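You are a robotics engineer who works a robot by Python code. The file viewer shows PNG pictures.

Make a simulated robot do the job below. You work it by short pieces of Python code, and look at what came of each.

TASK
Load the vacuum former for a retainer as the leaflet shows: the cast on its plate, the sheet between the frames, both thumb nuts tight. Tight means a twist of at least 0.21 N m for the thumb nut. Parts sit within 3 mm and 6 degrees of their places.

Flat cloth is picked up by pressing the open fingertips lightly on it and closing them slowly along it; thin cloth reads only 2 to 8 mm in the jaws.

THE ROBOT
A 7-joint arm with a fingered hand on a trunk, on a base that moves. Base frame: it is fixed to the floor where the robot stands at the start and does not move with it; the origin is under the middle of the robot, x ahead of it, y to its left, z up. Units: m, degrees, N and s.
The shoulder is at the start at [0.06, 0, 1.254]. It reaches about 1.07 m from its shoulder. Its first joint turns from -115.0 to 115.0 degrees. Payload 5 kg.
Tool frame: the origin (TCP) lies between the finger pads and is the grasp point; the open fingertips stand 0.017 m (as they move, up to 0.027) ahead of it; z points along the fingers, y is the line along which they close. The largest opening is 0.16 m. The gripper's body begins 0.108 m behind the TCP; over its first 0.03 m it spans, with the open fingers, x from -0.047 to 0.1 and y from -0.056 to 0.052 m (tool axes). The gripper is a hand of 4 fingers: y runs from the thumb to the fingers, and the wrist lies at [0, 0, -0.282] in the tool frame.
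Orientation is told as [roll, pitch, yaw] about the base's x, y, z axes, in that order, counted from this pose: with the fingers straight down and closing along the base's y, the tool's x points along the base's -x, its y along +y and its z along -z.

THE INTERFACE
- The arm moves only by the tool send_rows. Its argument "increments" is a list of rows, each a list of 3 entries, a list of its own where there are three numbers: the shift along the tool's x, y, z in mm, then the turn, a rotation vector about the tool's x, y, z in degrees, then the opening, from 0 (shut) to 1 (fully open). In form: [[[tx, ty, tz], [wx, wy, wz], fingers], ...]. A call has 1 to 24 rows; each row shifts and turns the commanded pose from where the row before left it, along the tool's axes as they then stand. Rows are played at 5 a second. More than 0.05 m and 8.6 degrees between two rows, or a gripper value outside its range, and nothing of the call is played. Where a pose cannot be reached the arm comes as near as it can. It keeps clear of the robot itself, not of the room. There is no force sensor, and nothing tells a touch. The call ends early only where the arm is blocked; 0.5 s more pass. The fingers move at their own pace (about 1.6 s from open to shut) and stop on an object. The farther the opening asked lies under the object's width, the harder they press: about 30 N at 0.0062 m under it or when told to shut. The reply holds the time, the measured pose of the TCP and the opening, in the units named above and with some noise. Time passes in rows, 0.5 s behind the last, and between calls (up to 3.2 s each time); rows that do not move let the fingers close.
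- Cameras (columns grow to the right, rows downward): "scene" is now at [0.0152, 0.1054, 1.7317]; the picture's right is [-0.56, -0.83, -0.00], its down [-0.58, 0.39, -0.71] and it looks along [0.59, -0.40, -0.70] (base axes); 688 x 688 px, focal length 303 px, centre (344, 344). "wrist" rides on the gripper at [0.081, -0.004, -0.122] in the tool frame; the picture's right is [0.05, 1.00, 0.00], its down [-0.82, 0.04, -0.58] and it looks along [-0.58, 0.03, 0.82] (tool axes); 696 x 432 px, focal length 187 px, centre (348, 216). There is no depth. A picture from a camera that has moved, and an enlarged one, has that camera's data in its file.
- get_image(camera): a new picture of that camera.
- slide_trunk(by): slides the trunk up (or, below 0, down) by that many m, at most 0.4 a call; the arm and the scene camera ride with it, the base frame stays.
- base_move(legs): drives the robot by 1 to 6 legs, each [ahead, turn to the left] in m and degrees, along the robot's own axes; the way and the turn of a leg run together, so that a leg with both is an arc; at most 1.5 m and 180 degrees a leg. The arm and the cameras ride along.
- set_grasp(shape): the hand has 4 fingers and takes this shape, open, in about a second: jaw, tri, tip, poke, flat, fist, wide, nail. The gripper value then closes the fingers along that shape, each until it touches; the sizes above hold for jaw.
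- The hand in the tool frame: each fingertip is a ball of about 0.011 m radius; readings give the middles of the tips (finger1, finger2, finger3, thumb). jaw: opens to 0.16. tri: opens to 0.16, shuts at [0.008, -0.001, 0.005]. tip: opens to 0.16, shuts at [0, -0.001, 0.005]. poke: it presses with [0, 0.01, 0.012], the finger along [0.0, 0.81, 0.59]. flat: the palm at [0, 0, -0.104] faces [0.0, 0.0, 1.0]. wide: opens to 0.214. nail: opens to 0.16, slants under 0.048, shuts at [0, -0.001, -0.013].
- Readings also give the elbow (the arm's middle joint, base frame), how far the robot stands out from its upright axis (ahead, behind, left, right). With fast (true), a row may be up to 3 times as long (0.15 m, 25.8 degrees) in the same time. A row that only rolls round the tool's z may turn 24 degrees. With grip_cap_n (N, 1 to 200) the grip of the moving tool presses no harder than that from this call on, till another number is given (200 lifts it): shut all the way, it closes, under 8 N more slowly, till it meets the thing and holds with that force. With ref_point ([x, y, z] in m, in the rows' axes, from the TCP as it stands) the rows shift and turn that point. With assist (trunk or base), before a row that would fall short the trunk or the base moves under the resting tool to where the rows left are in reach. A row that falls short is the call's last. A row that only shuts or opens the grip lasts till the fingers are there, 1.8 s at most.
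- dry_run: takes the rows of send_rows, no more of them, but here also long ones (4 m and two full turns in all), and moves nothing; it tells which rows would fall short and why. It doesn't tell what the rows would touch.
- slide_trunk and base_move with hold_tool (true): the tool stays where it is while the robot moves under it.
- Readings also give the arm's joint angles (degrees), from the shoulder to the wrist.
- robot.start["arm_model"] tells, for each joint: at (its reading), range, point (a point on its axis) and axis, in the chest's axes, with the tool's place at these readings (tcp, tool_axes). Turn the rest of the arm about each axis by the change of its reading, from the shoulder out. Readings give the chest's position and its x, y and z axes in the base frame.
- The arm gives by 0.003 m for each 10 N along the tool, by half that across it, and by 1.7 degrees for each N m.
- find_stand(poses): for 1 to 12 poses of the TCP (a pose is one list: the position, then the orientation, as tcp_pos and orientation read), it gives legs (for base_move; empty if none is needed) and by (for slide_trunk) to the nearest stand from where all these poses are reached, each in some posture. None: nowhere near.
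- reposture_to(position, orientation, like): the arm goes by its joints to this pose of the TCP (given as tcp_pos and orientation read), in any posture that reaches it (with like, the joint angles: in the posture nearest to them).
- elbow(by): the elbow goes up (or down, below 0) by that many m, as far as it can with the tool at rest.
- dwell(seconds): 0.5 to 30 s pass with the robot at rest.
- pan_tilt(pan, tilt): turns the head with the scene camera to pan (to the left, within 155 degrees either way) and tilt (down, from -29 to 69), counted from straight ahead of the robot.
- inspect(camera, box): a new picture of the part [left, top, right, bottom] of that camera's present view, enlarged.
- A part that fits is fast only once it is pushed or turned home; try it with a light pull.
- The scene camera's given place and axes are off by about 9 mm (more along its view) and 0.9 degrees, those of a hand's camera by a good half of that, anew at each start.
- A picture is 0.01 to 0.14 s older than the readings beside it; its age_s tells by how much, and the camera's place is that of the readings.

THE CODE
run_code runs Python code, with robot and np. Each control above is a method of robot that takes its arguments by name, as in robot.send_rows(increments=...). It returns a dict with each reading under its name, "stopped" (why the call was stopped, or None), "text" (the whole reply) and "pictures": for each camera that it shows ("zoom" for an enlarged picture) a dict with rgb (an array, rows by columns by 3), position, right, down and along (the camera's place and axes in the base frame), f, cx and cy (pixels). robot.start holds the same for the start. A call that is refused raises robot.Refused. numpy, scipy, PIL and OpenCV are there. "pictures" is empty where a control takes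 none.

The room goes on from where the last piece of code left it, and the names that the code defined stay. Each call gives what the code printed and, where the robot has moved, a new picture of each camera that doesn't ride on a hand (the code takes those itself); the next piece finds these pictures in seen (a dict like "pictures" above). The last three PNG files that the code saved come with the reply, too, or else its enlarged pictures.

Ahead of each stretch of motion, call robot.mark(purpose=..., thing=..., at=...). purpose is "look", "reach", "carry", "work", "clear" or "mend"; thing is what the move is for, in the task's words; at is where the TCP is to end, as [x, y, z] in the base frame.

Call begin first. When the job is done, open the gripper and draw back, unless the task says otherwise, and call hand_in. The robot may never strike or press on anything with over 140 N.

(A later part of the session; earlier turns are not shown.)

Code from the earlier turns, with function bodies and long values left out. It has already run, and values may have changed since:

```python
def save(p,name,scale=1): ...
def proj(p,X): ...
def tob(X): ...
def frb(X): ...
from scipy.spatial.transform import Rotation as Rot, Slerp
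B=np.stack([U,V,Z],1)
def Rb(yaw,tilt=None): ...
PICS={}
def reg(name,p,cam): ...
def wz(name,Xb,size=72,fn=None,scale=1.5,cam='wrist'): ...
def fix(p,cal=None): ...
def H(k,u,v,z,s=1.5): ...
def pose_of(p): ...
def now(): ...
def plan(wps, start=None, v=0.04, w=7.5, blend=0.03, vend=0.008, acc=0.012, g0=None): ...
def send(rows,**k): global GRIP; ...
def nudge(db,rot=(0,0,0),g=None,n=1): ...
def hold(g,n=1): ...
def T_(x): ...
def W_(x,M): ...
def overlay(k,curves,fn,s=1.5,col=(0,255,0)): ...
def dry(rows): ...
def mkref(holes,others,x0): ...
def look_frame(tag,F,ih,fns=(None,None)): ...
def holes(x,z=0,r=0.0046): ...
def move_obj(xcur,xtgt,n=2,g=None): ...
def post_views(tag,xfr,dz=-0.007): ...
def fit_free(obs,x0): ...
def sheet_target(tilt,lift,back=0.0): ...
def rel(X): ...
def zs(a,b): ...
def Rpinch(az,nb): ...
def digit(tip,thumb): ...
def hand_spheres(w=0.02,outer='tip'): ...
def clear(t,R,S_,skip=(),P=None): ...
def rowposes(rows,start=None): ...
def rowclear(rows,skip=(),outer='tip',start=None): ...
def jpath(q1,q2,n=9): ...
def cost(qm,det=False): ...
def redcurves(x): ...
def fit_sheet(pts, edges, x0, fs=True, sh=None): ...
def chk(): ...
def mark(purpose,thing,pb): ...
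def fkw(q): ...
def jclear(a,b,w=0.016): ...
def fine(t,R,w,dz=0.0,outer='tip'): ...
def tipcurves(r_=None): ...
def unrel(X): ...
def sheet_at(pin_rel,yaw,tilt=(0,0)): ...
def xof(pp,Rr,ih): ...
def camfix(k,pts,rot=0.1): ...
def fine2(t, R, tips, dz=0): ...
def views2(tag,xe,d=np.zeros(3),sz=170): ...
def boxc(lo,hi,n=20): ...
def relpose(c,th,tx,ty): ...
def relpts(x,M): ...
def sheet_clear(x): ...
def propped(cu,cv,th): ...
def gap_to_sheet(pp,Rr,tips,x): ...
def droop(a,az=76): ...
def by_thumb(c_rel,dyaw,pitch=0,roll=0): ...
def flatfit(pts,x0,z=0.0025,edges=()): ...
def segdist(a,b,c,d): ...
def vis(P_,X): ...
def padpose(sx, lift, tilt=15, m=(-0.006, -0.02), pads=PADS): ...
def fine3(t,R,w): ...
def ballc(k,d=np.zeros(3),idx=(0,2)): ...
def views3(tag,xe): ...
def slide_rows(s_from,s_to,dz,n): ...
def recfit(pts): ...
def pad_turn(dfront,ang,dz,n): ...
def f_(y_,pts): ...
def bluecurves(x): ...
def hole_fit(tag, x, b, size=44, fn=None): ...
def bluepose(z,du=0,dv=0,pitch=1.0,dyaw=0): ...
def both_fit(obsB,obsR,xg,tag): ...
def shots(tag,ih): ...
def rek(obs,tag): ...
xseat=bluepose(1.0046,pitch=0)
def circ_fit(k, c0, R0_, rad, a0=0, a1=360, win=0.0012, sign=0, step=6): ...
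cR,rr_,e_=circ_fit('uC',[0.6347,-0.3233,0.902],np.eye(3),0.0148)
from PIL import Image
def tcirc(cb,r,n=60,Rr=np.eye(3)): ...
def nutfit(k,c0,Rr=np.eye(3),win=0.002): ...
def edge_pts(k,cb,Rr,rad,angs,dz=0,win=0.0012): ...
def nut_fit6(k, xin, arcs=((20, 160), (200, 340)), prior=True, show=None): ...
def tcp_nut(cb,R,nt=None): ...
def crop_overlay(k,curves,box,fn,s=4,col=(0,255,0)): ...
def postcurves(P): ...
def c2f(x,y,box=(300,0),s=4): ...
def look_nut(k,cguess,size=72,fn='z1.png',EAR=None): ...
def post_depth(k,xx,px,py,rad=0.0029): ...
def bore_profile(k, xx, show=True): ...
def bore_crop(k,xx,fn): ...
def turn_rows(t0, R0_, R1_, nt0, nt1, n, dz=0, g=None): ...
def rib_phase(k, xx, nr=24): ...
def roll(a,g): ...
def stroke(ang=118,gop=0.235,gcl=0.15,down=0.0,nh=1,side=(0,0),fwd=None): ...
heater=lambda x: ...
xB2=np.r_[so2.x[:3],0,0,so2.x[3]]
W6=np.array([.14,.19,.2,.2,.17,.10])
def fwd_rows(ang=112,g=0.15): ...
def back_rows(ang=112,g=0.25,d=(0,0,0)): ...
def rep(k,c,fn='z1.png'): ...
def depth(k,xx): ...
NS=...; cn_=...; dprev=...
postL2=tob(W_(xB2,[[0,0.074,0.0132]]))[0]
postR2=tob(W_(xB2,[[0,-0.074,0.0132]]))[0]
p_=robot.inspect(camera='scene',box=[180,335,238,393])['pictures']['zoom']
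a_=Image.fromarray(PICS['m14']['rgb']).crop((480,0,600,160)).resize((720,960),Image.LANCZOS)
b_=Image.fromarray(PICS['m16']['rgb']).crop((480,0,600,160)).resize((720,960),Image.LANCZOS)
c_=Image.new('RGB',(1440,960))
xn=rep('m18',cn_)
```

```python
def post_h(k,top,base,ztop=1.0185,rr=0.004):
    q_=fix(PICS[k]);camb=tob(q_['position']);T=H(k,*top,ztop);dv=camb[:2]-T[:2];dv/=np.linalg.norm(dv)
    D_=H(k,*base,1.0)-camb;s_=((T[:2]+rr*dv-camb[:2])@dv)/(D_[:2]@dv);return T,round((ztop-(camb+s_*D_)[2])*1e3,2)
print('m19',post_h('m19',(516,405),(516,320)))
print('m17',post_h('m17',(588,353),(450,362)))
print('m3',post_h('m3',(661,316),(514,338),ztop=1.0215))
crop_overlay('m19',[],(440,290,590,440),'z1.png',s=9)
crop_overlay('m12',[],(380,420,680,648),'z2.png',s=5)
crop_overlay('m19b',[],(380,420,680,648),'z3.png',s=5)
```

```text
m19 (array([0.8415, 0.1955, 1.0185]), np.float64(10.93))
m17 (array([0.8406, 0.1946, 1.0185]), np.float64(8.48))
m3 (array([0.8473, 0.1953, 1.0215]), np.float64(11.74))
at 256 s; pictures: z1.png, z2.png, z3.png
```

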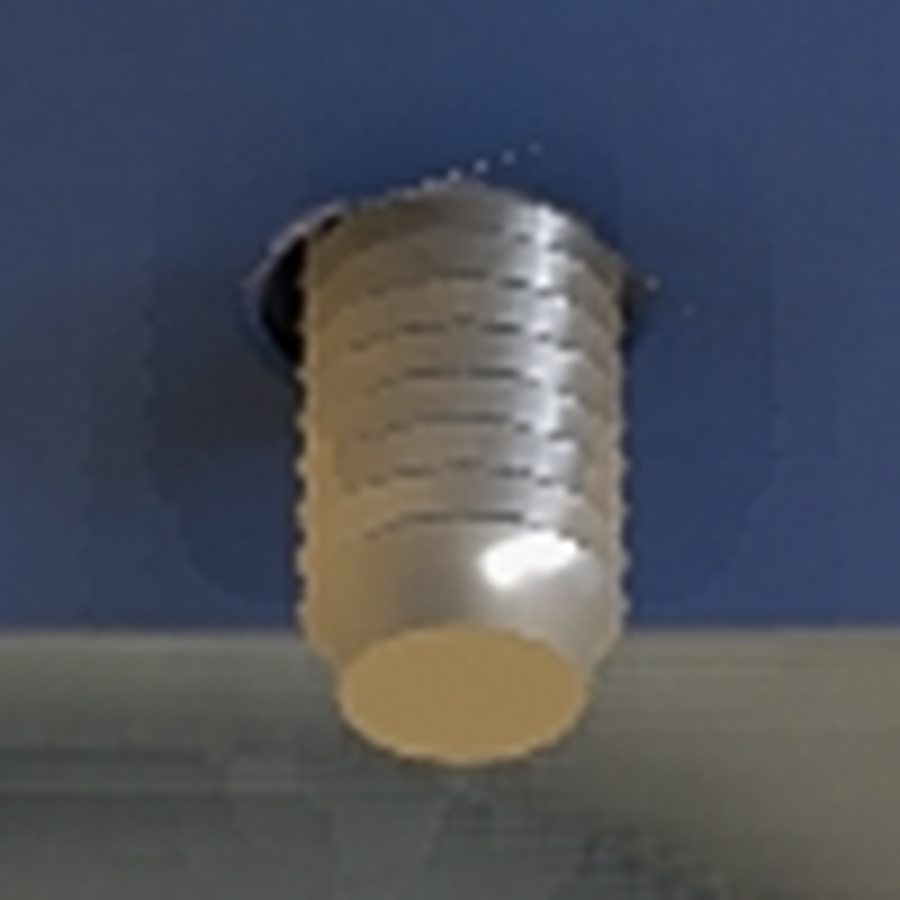

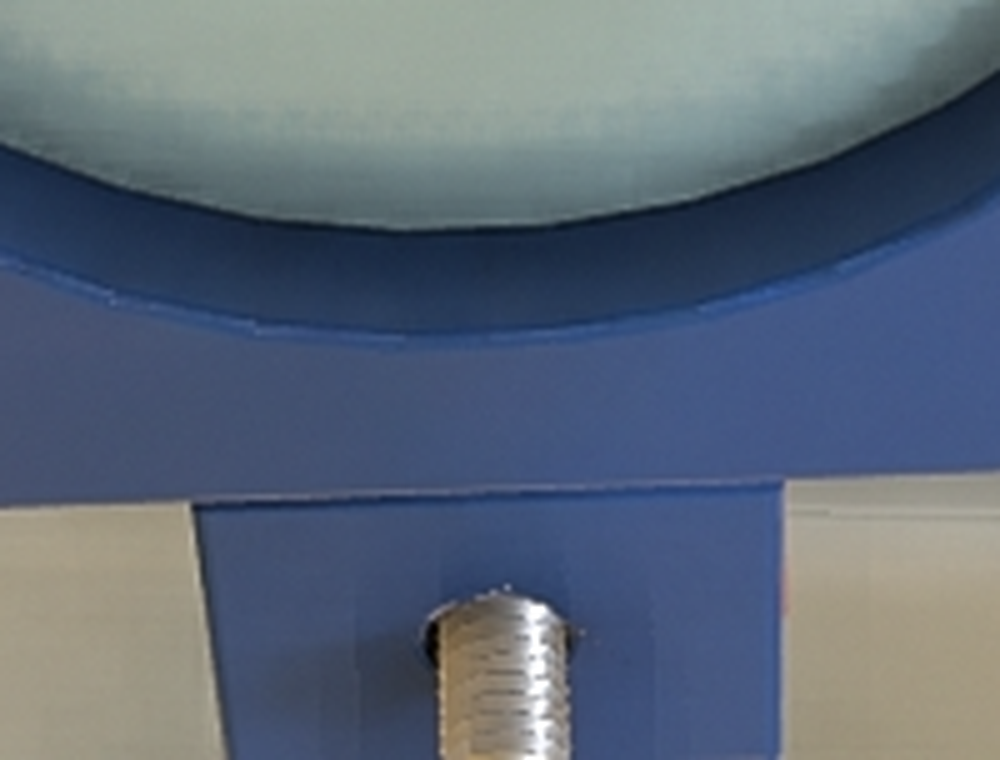

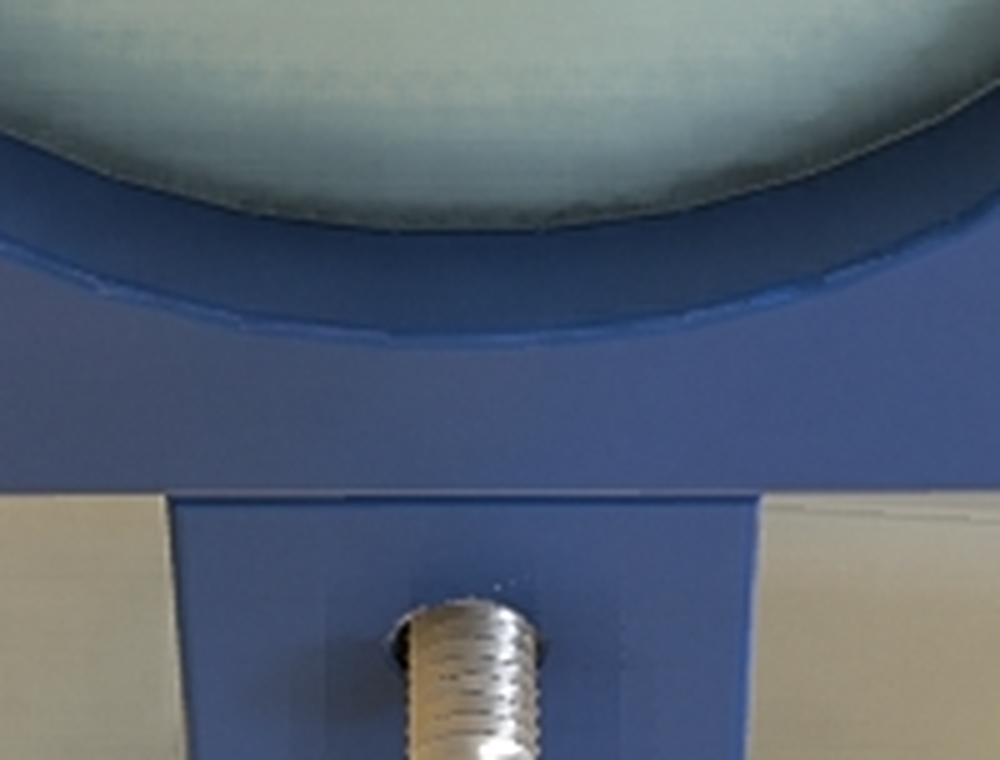

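```python
t_,R_=now();tb_=tob(t_);Rk=Rb(63)
hovR=np.array([cR[0]-0.0005,cR[1],0.944])
rows0=hold(0.26,1)
rows,tr=plan([(tb_+[-0.002,-0.008,0.018],Rb(93),0.27),([0.80,-0.07,1.06],Rb(82),None),(hovR+[0.015,0.025,0.04],Rk,None),(hovR,Rk,None)],v=0.042,blend=0.03,vend=0.008,acc=0.012,g0=0.26)
print(len(rows),tr.round(3));dry(rows)
def rowclear2(rows,outer=0.04,start=None):
    # clearance with the former at its new pose
    Ro_,to_=T_(xseat);Rn_,tn_=T_(xB2);M_=B@(Ro_@Rn_.T)@B.T;out=[]
    for p_,Rr_,g in rowposes(rows,start):
        S_=hand_spheres(max(g*0.16,0.024),max(g*0.16,0.02));a_=clear(frb(to_+Ro_@Rn_.T@(tob(p_)-tn_)),M_@Rr_,S_);b_=clear(p_,Rr_,S_)
        out.append({**{k:a_[k] for k in('heater','column','frames')},**{k:b_[k] for k in('wall','bluedev','leaflet')}})
    return {k:round(float(min(l[k] for l in out)),3) for k in out[0]}
print(rowclear2(rows))
mark('clear','thumb nut',tb_+[-0.002,-0.008,0.018]);mark('reach','thumb nut',np.r_[cR[:2],0.9075])
r=send(rows0+rows);t_,R_=now();print('miss',(tob(t_)-hovR)*1e3)
wz('k1',cR,size=110,fn='z1.png')
p_=robot.inspect(camera='scene',box=[120,315,235,430])['pictures']['zoom'];reg('k1s',p_,'s');save(p_,'z2.png',1.5)
```

```text
16 [[ 0.862  0.042  1.042]
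 [ 0.853  0.024  1.049]
 [ 0.836 -0.006  1.054]
 [ 0.816 -0.042  1.057]
 [ 0.795 -0.078  1.056]
 [ 0.773 -0.111  1.046]
 [ 0.75  -0.145  1.035]
 [ 0.728 -0.179  1.024]
 [ 0.706 -0.212  1.013]
 [ 0.684 -0.245  1.002]
 [ 0.666 -0.272  0.993]
 [ 0.653 -0.292  0.982]
 [ 0.645 -0.306  0.97 ]
 [ 0.639 -0.314  0.958]
 [ 0.636 -0.319  0.95 ]
 [ 0.634 -0.323  0.944]]
16 every row is in reach
fingertips at the last pose, as now bent (base frame): [[0.436, -0.532, 0.934], [0.459, -0.512, 0.934], [0.482, -0.494, 0.935], [0.492, -0.549, 0.937]]
{'heater': 0.019, 'column': 0.068, 'frames': 0.022, 'wall': 0.129, 'bluedev': 0.188, 'leaflet': 0.105}
t 261.2 tcp_b [ 0.6342 -0.3225  0.9402] ori [-0.2, -0.3, 41.7] w 0.0417 q [-5.7, 48.1, -49.5, 100.4, -117.8, -62.6, -25.4] elb [ 0.49 -0.02  1.43] chz 1.1944 stop None
 actual [ 0.6345 -0.3231  0.9397] [-0.21 -0.25 62.86] tips [[0.0301, 0.0322, 0.0071], [0.0005, 0.0316, 0.0061], [-0.0305, 0.0322, 0.0057], [-0.0003, -0.0342, 0.0041]]
miss [ 0.4109  0.0647 -4.2595]
at 261 s; pictures: scene, z1.png, z2.png
```

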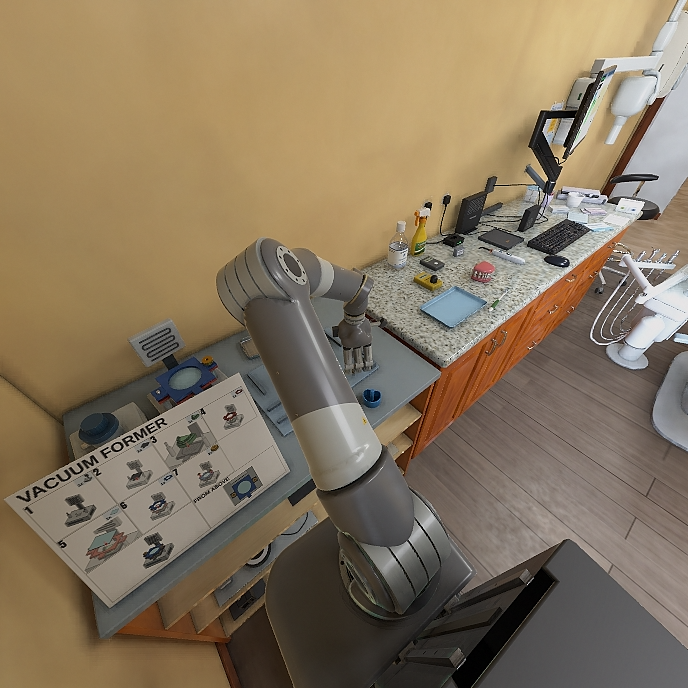

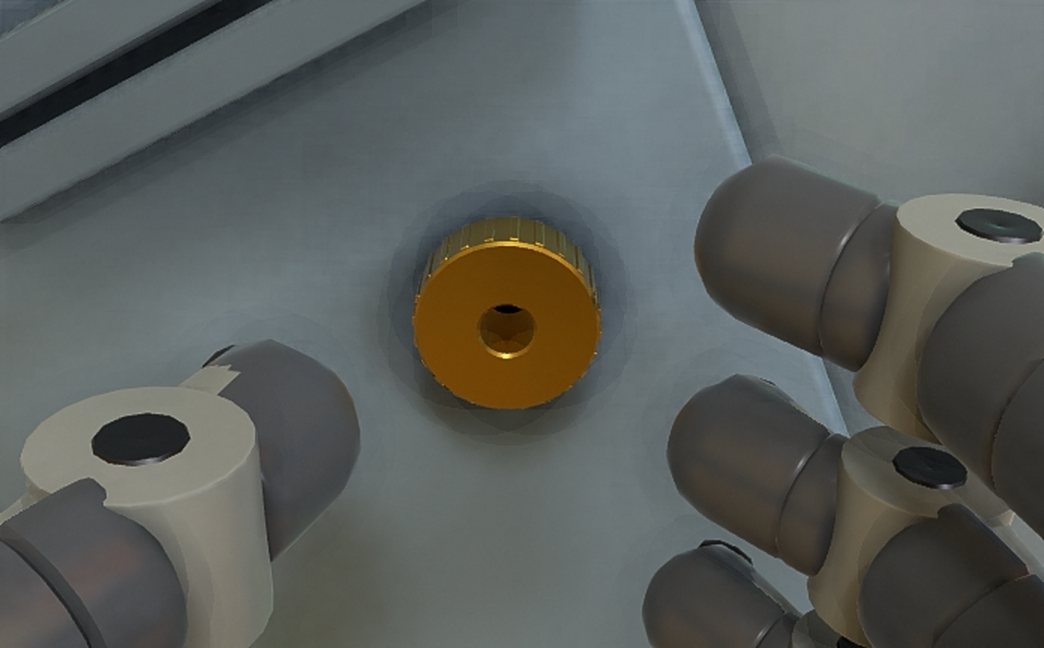

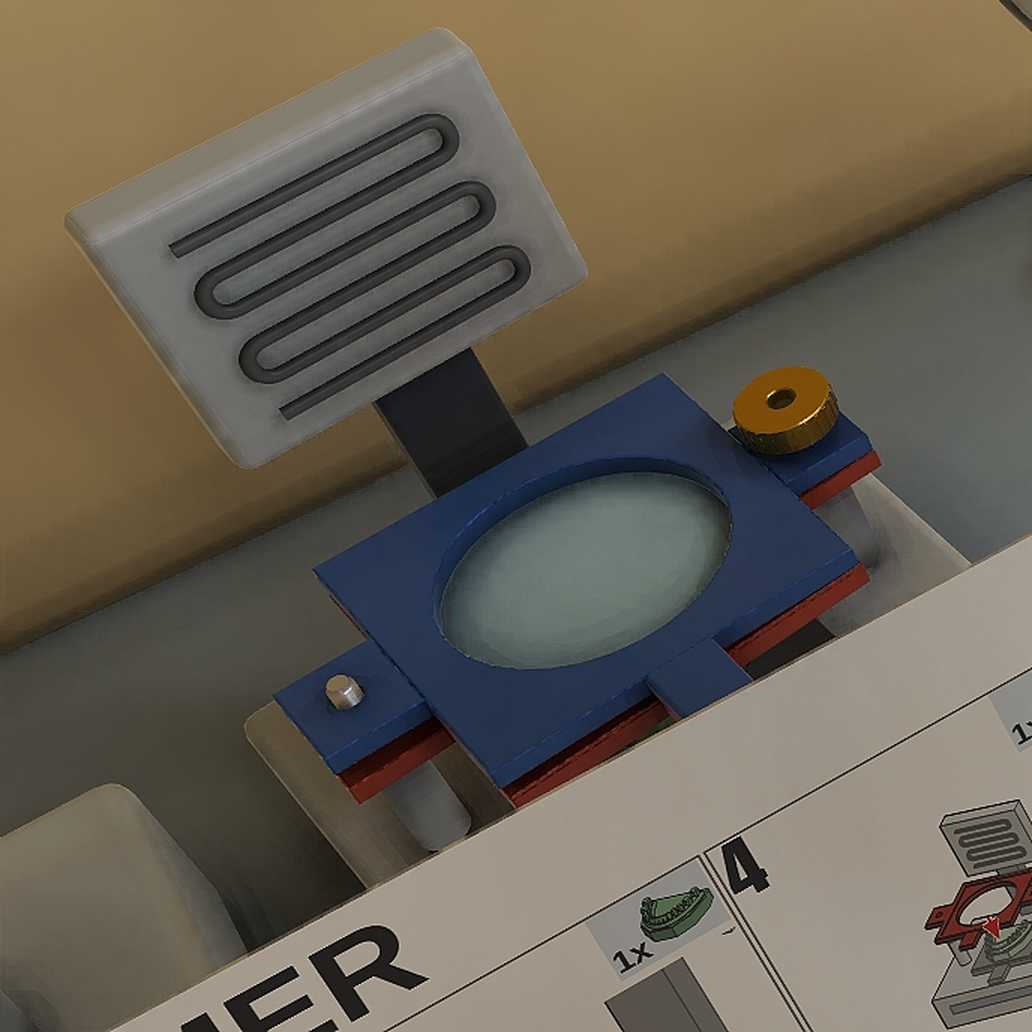

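```python
p_=robot.inspect(camera='scene',box=[145,380,185,420])['pictures']['zoom'];reg('k2s',p_,'s');save(p_,'z1.png',1.5)
p_=robot.inspect(camera='scene',box=[185,350,225,390])['pictures']['zoom'];reg('k3s',p_,'s');save(p_,'z2.png',1.5)
p_=robot.inspect(camera='scene',box=[165,375,223,433])['pictures']['zoom'];reg('k4s',p_,'s');save(p_,'z3.png',1.5)
```

```text
at 261 s; pictures: z1.png, z2.png, z3.png
```

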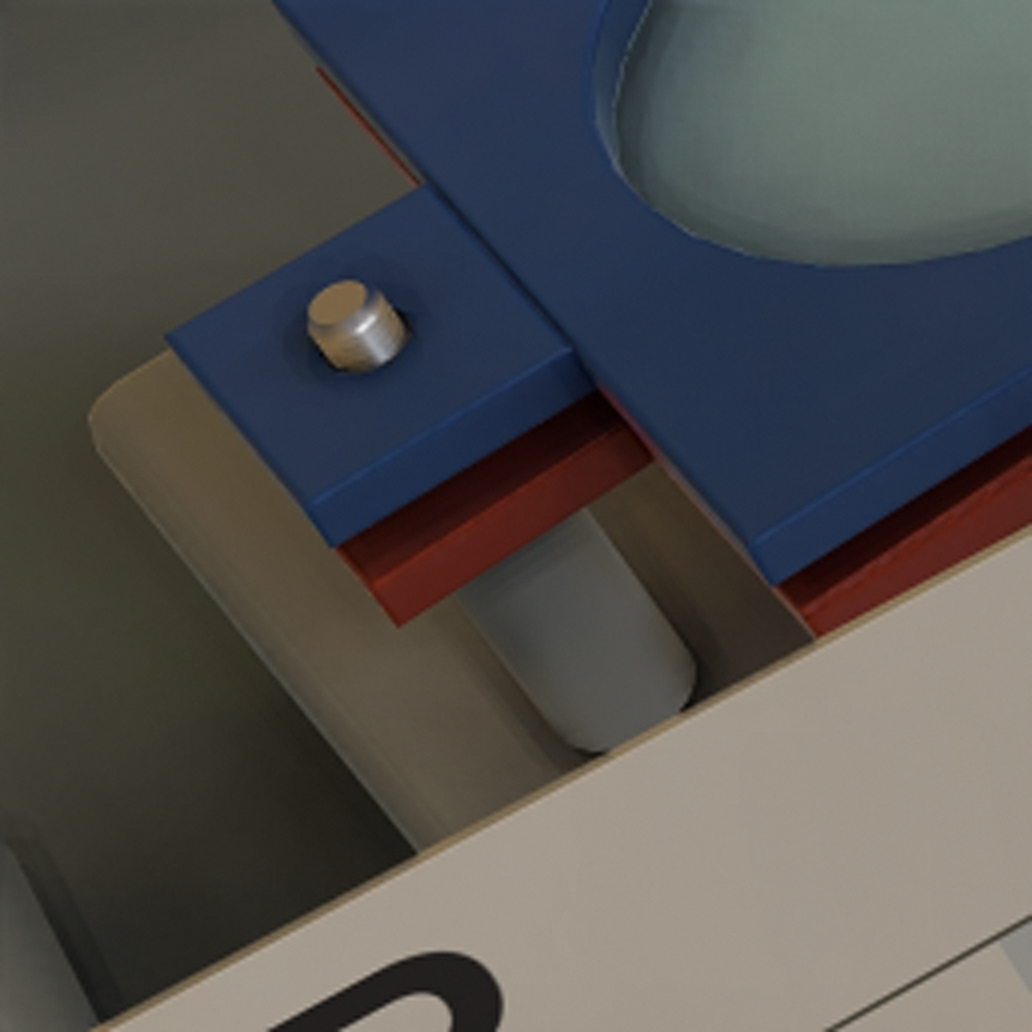

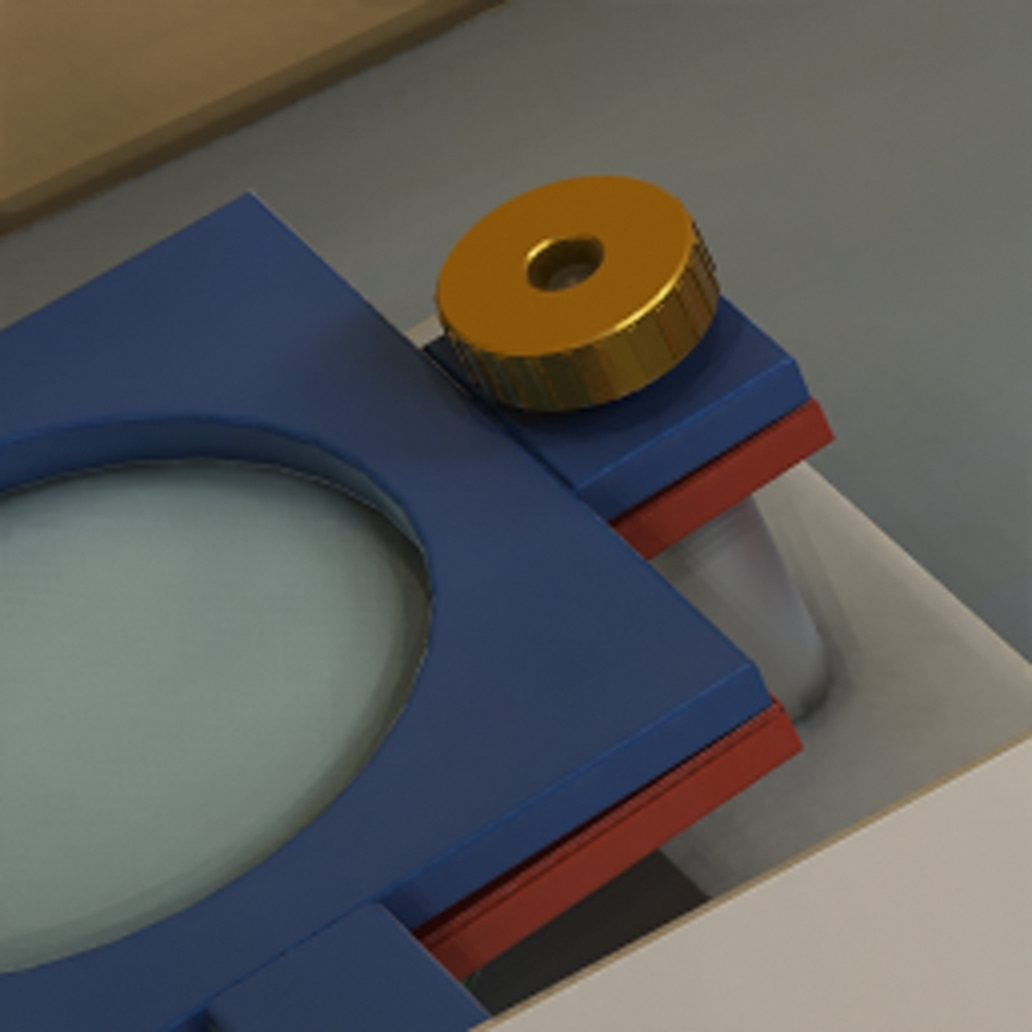

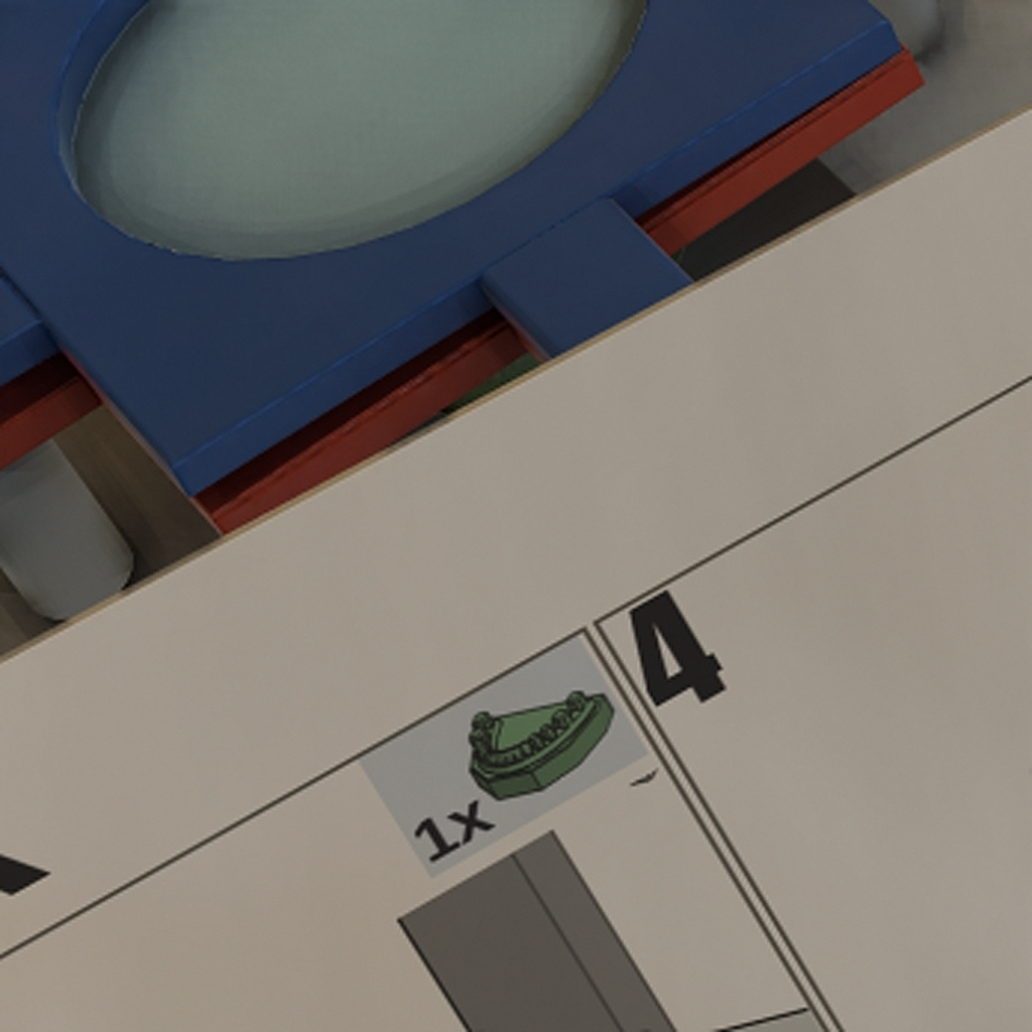

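```python
cg_=H('k1',507,328,0.902);xk,e_=nut_fit6('k1',np.r_[cg_,0,0]);tt_,RR_=pose_of(PICS['k1']);nt_=RR_.T@(frb(xk[:3])-tt_);print(xk,e_,nt_)
t_,R_=now();tgt_=tob(t_+R_@np.array([nt_[0]-0.0002,nt_[1]+0.0005,0]));tgt_[2]=tob(t_)[2]-(nt_[2]-0.0056);print(tgt_)
rows,tr=plan([(tgt_+[0,0,0.016],Rk,0.27),(tgt_,Rk,0.26)],v=0.014,vend=0.005,acc=0.007,blend=0.005)
r=send(rows);print('miss',(tob(now()[0])-tgt_)*1e3)
xk=look_nut('k5',xk[:3])
```

```text
[ 0.6354 -0.3246  0.9009 -0.7162 -0.0021] 0.0845067761391172 [ 0.0011 -0.0013  0.0388]
[ 0.6348 -0.3243  0.9065]
t 262.6 tcp_b [ 0.6344 -0.3233  0.9068] ori [-0.1, 0.2, 41.8] w 0.0411 q [-4.6, 51.3, -47.7, 100.0, -116.3, -59.7, -27.5] elb [ 0.5  -0.03  1.42] chz 1.1944 stop None
 actual [ 0.6361 -0.3238  0.9082] [-0.07  0.23 63.  ] tips [[0.0301, 0.0322, 0.0071], [0.0003, 0.0313, 0.0061], [-0.0303, 0.0314, 0.0062], [-0.0003, -0.0342, 0.0041]]
miss [1.317  0.4723 1.625 ]
k5 nut [ 0.6355 -0.324   0.9022 -0.2498 -0.1342] 0.053 in tool [0.0004 0.0005 0.006 ]
at 263 s; pictures: scene, z1.png
```

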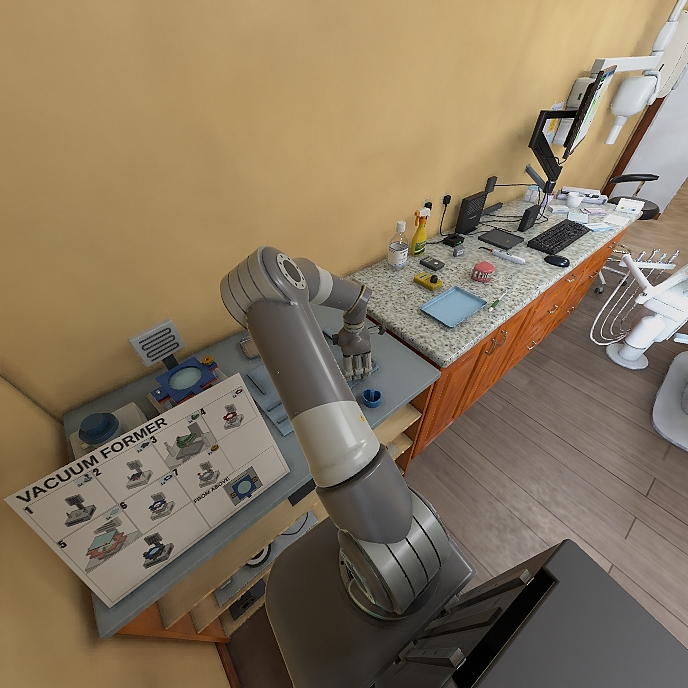

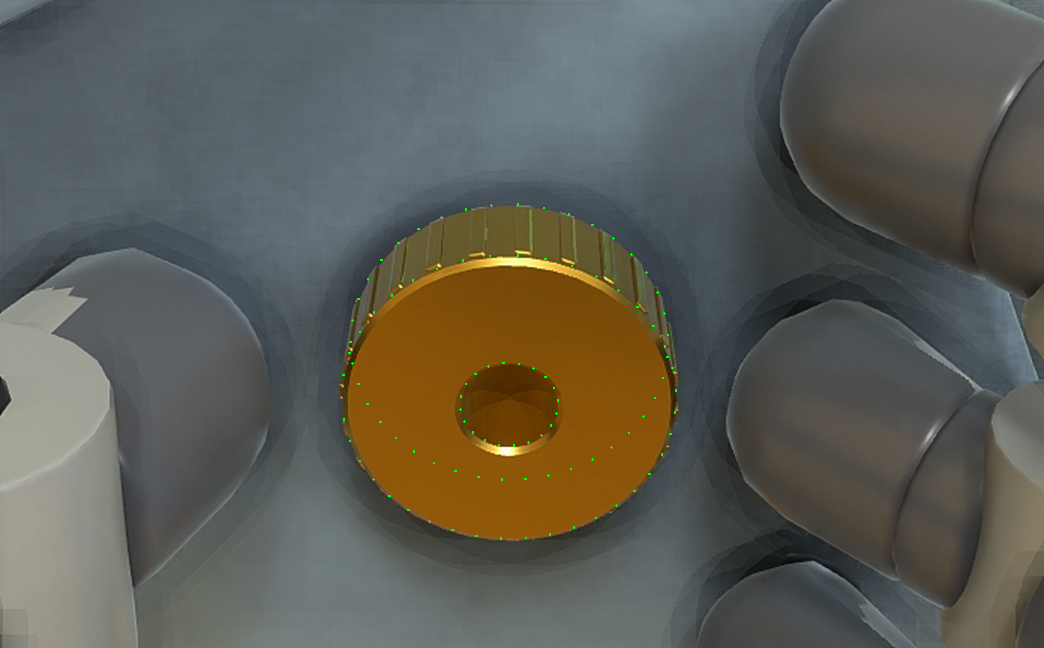

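```python
postL2=np.array([0.8415,0.1955,1.0180])
r=send(hold(0.15,3))
mark('carry','thumb nut',postL2+[0,0,0.014])
r=send(nudge([0,0,5])+nudge([0,0,8])+nudge([0,0,10]))
t_,R_=now();xk=look_nut('k6',tob(t_+R_@np.array([0.0004,0.0022,0.0064])))
tt_,RR_=pose_of(PICS['k6']);nutT=RR_.T@(frb(xk[:3])-tt_)
RL=Rot.from_rotvec(frb(tob(Rb(62)[:,0])*-1.0),degrees=True).as_matrix()@Rb(62)
print('lean of wrist',tob(-RL[:,2]),'thumb dir',tob(-RL[:,1]))
hov=tcp_nut(postL2+[0,0,0.043],Rb(62),np.array([0.0008,0.001,0.007]))
rows,tr=plan([([0.66,-0.28,0.995],Rb(63),None),([0.785,-0.06,1.085],Rb(62),None),([0.815,0.13,1.088],Rb(62),None),(hov,Rb(62),None)],v=0.044,blend=0.04,vend=0.006,acc=0.011)
print(len(rows),rowclear2(rows));dry(rows)
st_=(frb(np.r_[postL2[:2],1.030]),Rb(64))
print([(yw,rowclear2(hold(0.25,1),start=(st_[0],Rb(yw)))) for yw in (64,50,30,10,-10,-30,-46)])
```

```text
t 264.3 tcp_b [ 0.6343 -0.3234  0.9073] ori [-0.2, 0.2, 41.7] w 0.0238 q [-4.6, 51.3, -47.7, 100.0, -116.3, -59.7, -27.5] elb [ 0.5  -0.03  1.42] chz 1.1944 stop None
 actual [ 0.636  -0.3237  0.9088] [-0.03  0.14 62.91] tips [[0.0292, 0.017, 0.0049], [-0.0003, 0.0262, 0.0062], [-0.03, 0.0181, 0.0046], [-0.0003, -0.0232, 0.0036]]
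t 265.4 tcp_b [ 0.6352 -0.3241  0.9308] ori [-0.2, 0.2, 41.7] w 0.0246 q [-5.5, 49.2, -49.2, 100.1, -117.5, -61.8, -25.7] elb [ 0.49 -0.02  1.43] chz 1.1944 stop None
 actual [ 0.6356 -0.3233  0.9325] [-0.09  0.19 62.93] tips [[0.0306, 0.0212, 0.0063], [-0.0001, 0.0234, 0.0076], [-0.0305, 0.022, 0.0052], [-0.0006, -0.0269, 0.0041]]
k6 nut [ 0.6352 -0.3231  0.9252 -0.0144 -0.8858] 0.037 in tool [-0.0001  0.0004  0.0073]
lean of wrist [ 0.0154 -0.0082  0.9998] thumb dir [ 0.8828 -0.4694 -0.0175]
20 {'heater': 0.012, 'column': 0.06, 'frames': 0.049, 'wall': 0.159, 'bluedev': 0.028, 'leaflet': 0.086}
20 every row is in reach
fingertips at the last pose, as now bent (base frame): [[0.818, -0.125, 1.062], [0.838, -0.103, 1.061], [0.862, -0.085, 1.062], [0.871, -0.141, 1.064]]
[(64, {'heater': 0.009, 'column': 0.037, 'frames': 0.011, 'wall': 0.156, 'bluedev': 0.017, 'leaflet': 0.115}), (50, {'heater': 0.014, 'column': 0.04, 'frames': 0.011, 'wall': 0.163, 'bluedev': 0.012, 'leaflet': 0.116}), (30, {'heater': 0.017, 'column': 0.052, 'frames': 0.011, 'wall': 0.156, 'bluedev': 0.009, 'leaflet': 0.11}), (10, {'heater': 0.017, 'column': 0.068, 'frames': 0.011, 'wall': 0.149, 'bluedev': 0.013, 'leaflet': 0.099}), (-10, {'heater': 0.015, 'column': 0.075, 'frames': 0.011, 'wall': 0.149, 'bluedev': 0.013, 'leaflet': 0.097}), (-30, {'heater': 0.019, 'column': 0.061, 'frames': 0.011, 'wall': 0.156, 'bluedev': 0.009, 'leaflet': 0.106}), (-46, {'heater': 0.011, 'column': 0.051, 'frames': 0.011, 'wall': 0.152, 'bluedev': 0.011, 'leaflet': 0.119})]
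at 265 s; pictures: scene, z1.png
```

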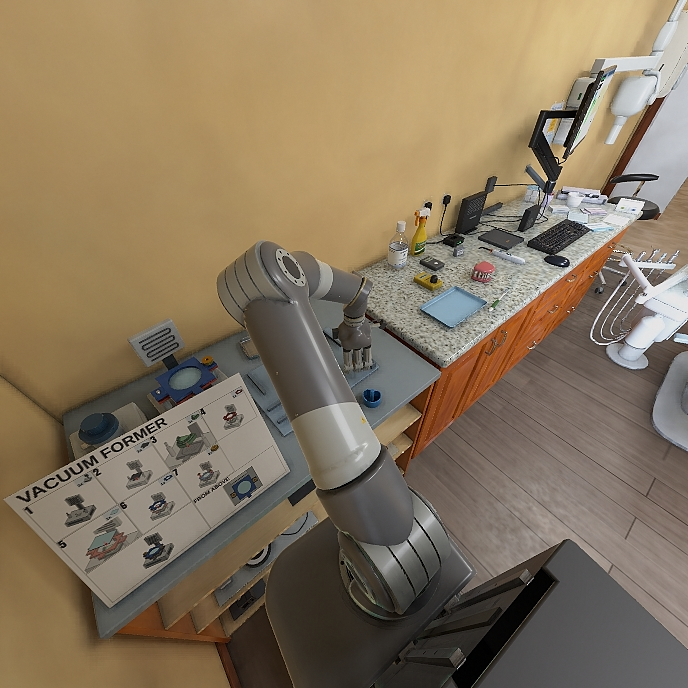

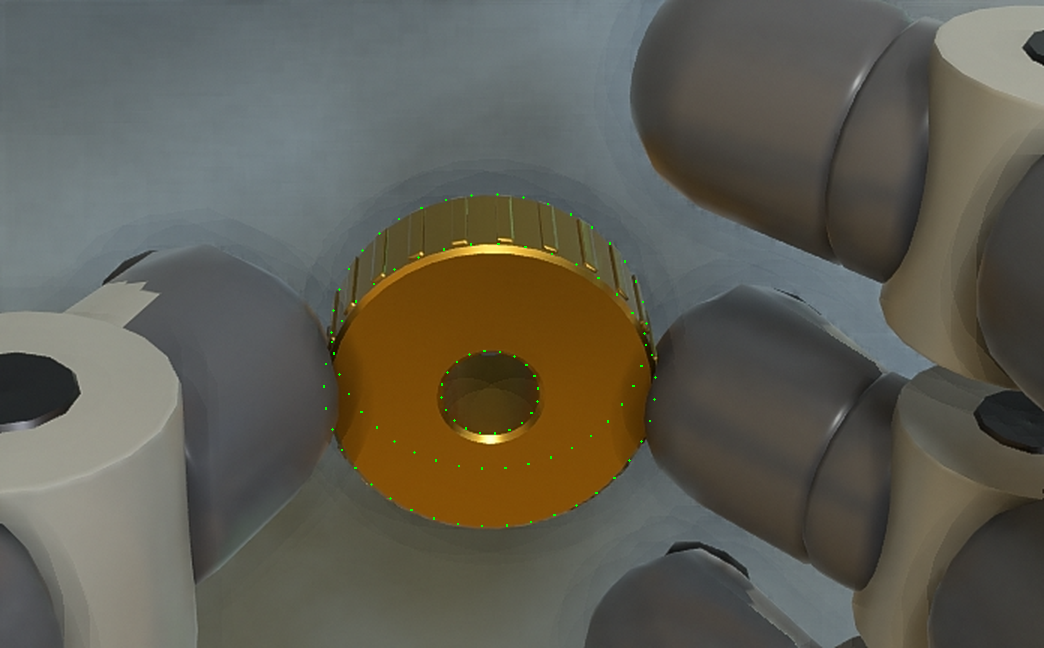

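```python
r=send(rows);t_,R_=now();print('miss',(tob(t_)-hov)*1e3)
cN=tob(t_+R_@nutT);wz('k7',cN-[0,0,0.02],size=80);xk,e_=nut_fit6('k7',np.r_[cN,0,0]);print(xk,e_,R_.T@(frb(xk[:3])-t_))
overlay('k7',[tcirc(xk[:3],.015),tcirc(postL2,.0029,30),tcirc(postL2-[0,0,.0011],.004,30)],'z1.png')
wz('k7w',tob(W_(xB2,[[0,0.02,0]]))[0],size=230,fn='z2.png')
```

```text
t 269.8 tcp_b [0.8407 0.1957 1.0668] ori [0.3, 0.0, 41.0] w 0.0234 q [-44.6, 51.9, -44.8, 64.4, -117.9, -91.4, 52.5] elb [0.45 0.19 1.41] chz 1.1944 stop None
 actual [0.8412 0.1952 1.0677] [ 0.36  0.08 62.13] tips [[0.0306, 0.0212, 0.0063], [-0.0001, 0.0234, 0.0076], [-0.0305, 0.022, 0.0052], [-0.0001, -0.0264, 0.0052]]
miss [-1.568  -0.4996 -0.285 ]
[0.8407 0.1952 1.0609 0.3098 0.2568] 0.03422670761535438 [0.0003 0.0003 0.0068]
at 270 s; pictures: scene, z1.png, z2.png
```

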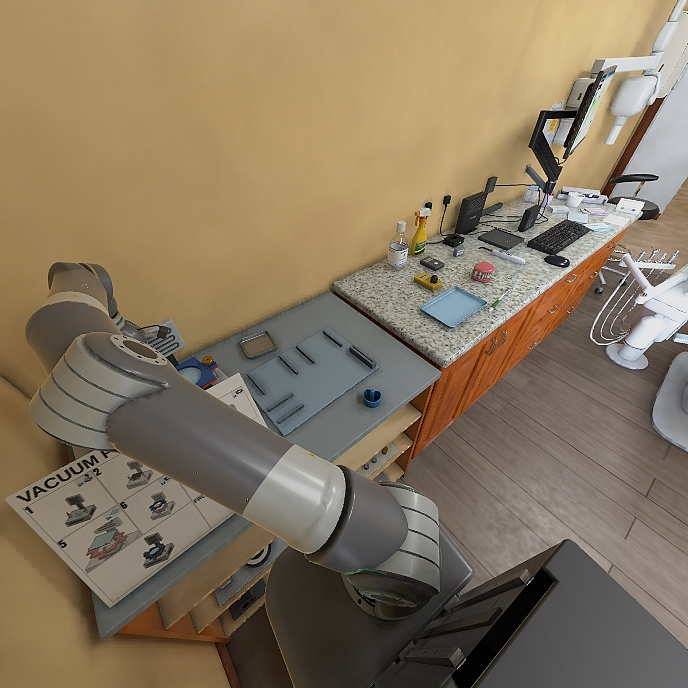

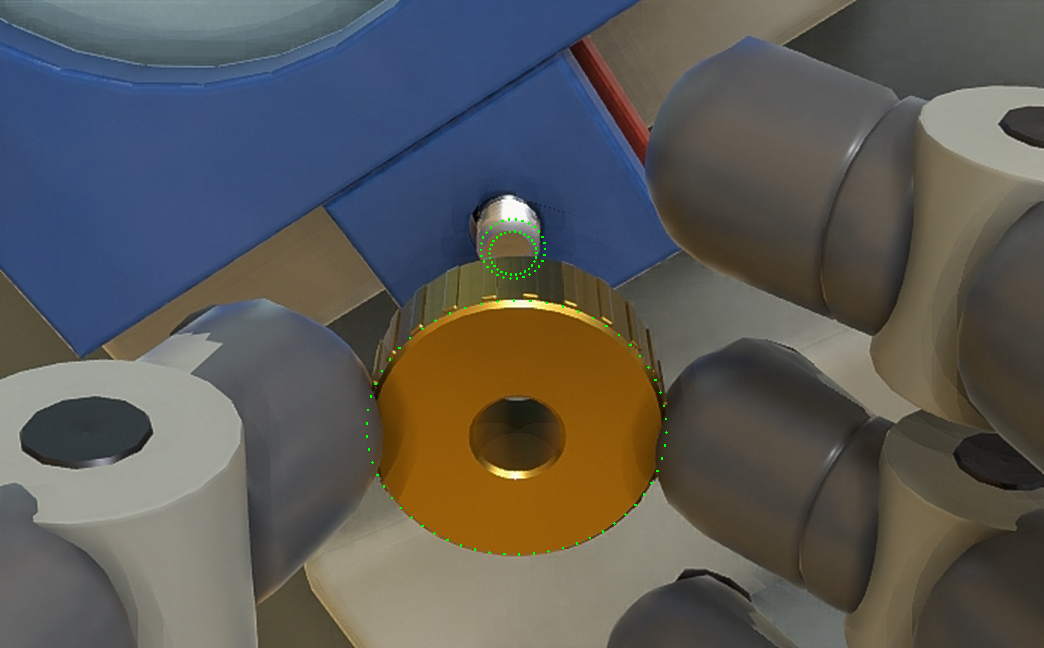

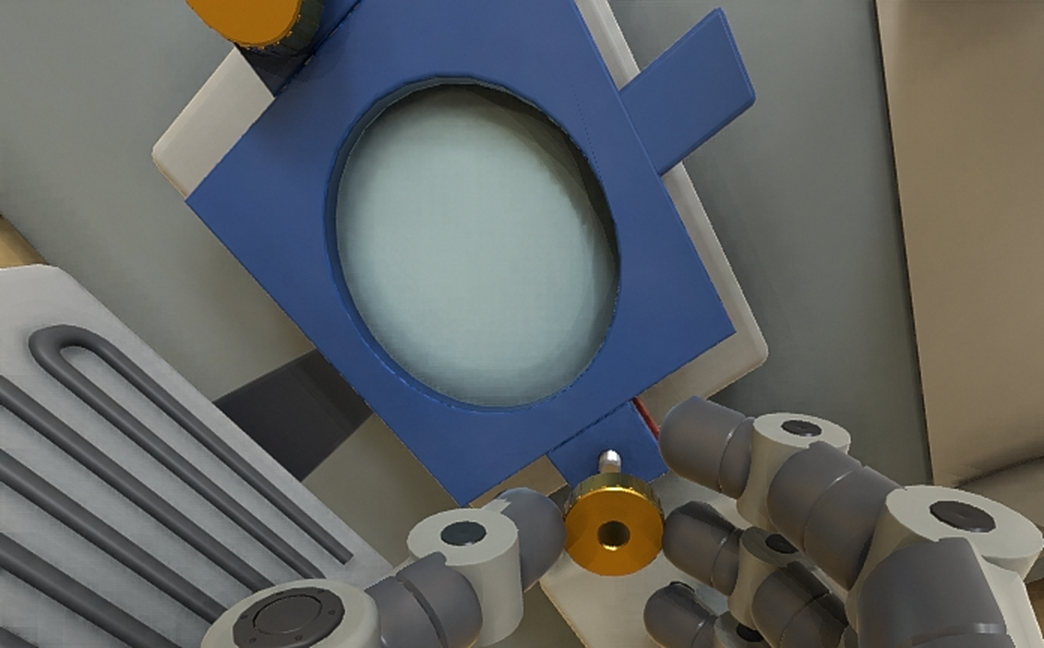

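```python
Tl,hl=post_h('k7',(511,255),(508,196),ztop=1.018);print(Tl,hl)
zb_=1.018-hl/1e3
EARL=[H('k7',327,208,zb_-0.0008),H('k7',570,50,zb_-0.0008),H('k7',81,358,zb_-0.0008)]
d_=(Tl[:2]-xk[:2])*1e3;print(d_)
t_,R_=now();tg_=tob(t_)+np.r_[d_/1e3,-0.0235]
r=send(nudge([d_[0]*.6,d_[1]*.6,-9])+nudge([d_[0]*.4,d_[1]*.4,-9])+nudge([0,0,-5.5]));t_,R_=now();print('miss',(tob(t_)-tg_)*1e3)
cN=tob(t_+R_@np.array([0.0003,0.0003,0.007]));wz('k8',cN-[0,0,0.02],size=80);xk,e_=nut_fit6('k8',np.r_[cN,0,0]);print(xk,e_,R_.T@(frb(xk[:3])-t_))
print((proj(fix(PICS['k8']),frb(np.array(EARL)))*1.5).round(1))
overlay('k8',[tcirc(xk[:3],.015),frb(np.array(EARL))],'z1.png')
```

```text
[0.8418 0.1956 1.018 ] 8.74
[1.0861 0.4117]
t 270.8 tcp_b [0.8412 0.1954 1.044 ] ori [0.3, 0.0, 41.0] w 0.0234 q [-44.8, 53.3, -44.8, 65.6, -117.8, -88.7, 50.7] elb [0.46 0.19 1.41] chz 1.1944 stop None
 actual [0.8421 0.1964 1.045 ] [ 0.4   0.01 62.12] tips [[0.0306, 0.0212, 0.0063], [-0.0001, 0.0234, 0.0076], [-0.0305, 0.022, 0.0052], [-0.0001, -0.0264, 0.0052]]
miss [-0.1804  0.7559  0.8054]
[0.8415 0.1962 1.0384 0.1842 0.0038] 0.037761112571881375 [0.0004 0.0004 0.0067]
[[308.2 285.3]
 [578.8 113.5]
 [ 37.9 446.3]]
at 271 s; pictures: scene, z1.png
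```

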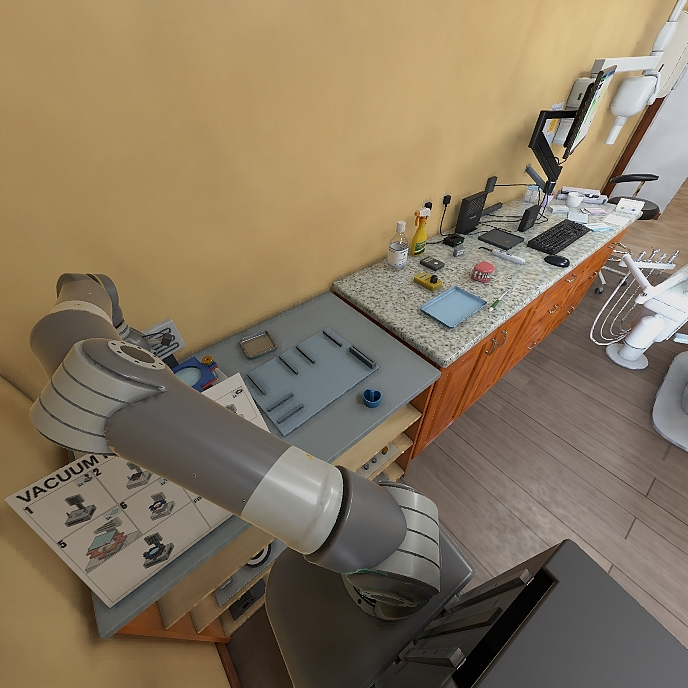

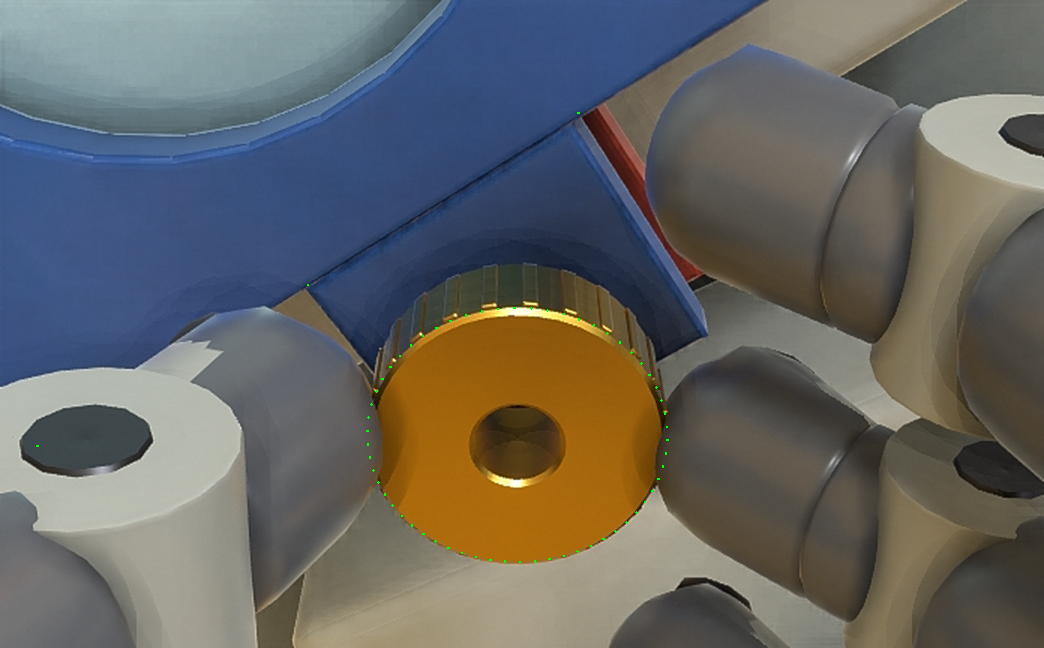

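```python
t0_=np.array(r['tcp_pos'])
r=send(nudge([0.4,-0.3,-3])+nudge([0,0,-3.5])+nudge([0,0,-3.5])+nudge([0,0,-2.5]));t_,R_=now();print('moved',tob(np.array(r['tcp_pos'])-t0_)*1e3)
xk=look_nut('k9',tob(t_+R_@np.array([0.0004,0.0004,0.0062])),size=80,EAR=EARL);print([(float(a),float(b)) for a,b in bore_profile('k9',xk)]);bore_crop('k9',xk,'z2.png')
print((proj(fix(PICS['k9']),frb(np.array(EARL)))*1.5).round(1))
p_=robot.inspect(camera='scene',box=[185,350,225,390])['pictures']['zoom'];save(p_,'z3.png',1.5)
```

```text
t 271.9 tcp_b [0.8421 0.1954 1.0328] ori [0.3, -0.1, 41.0] w 0.0234 q [-44.9, 54.1, -44.7, 66.2, -117.7, -87.3, 49.7] elb [0.46 0.2  1.4 ] chz 1.1944 stop None
 actual [0.8416 0.1964 1.0337] [ 0.39  0.06 62.24] tips [[0.0306, 0.0212, 0.0063], [-0.0001, 0.0234, 0.0076], [-0.0305, 0.022, 0.0052], [-0.0001, -0.0264, 0.0052]]
moved [  0.9837  -0.0475 -11.2   ]
k9 nut [ 0.841   0.1958  1.0271 -1.2333  0.9959] 0.044 in tool [0.0008 0.0003 0.0066]
[(-2.2, -0.192), (4.8, 0.019), (5.4, -0.06), (8.1, -0.045)]
[[292.5 277.4]
 [578.4  99.5]
 [  8.9 442.8]]
at 272 s; pictures: scene, z1.png, z2.png, z3.png
```

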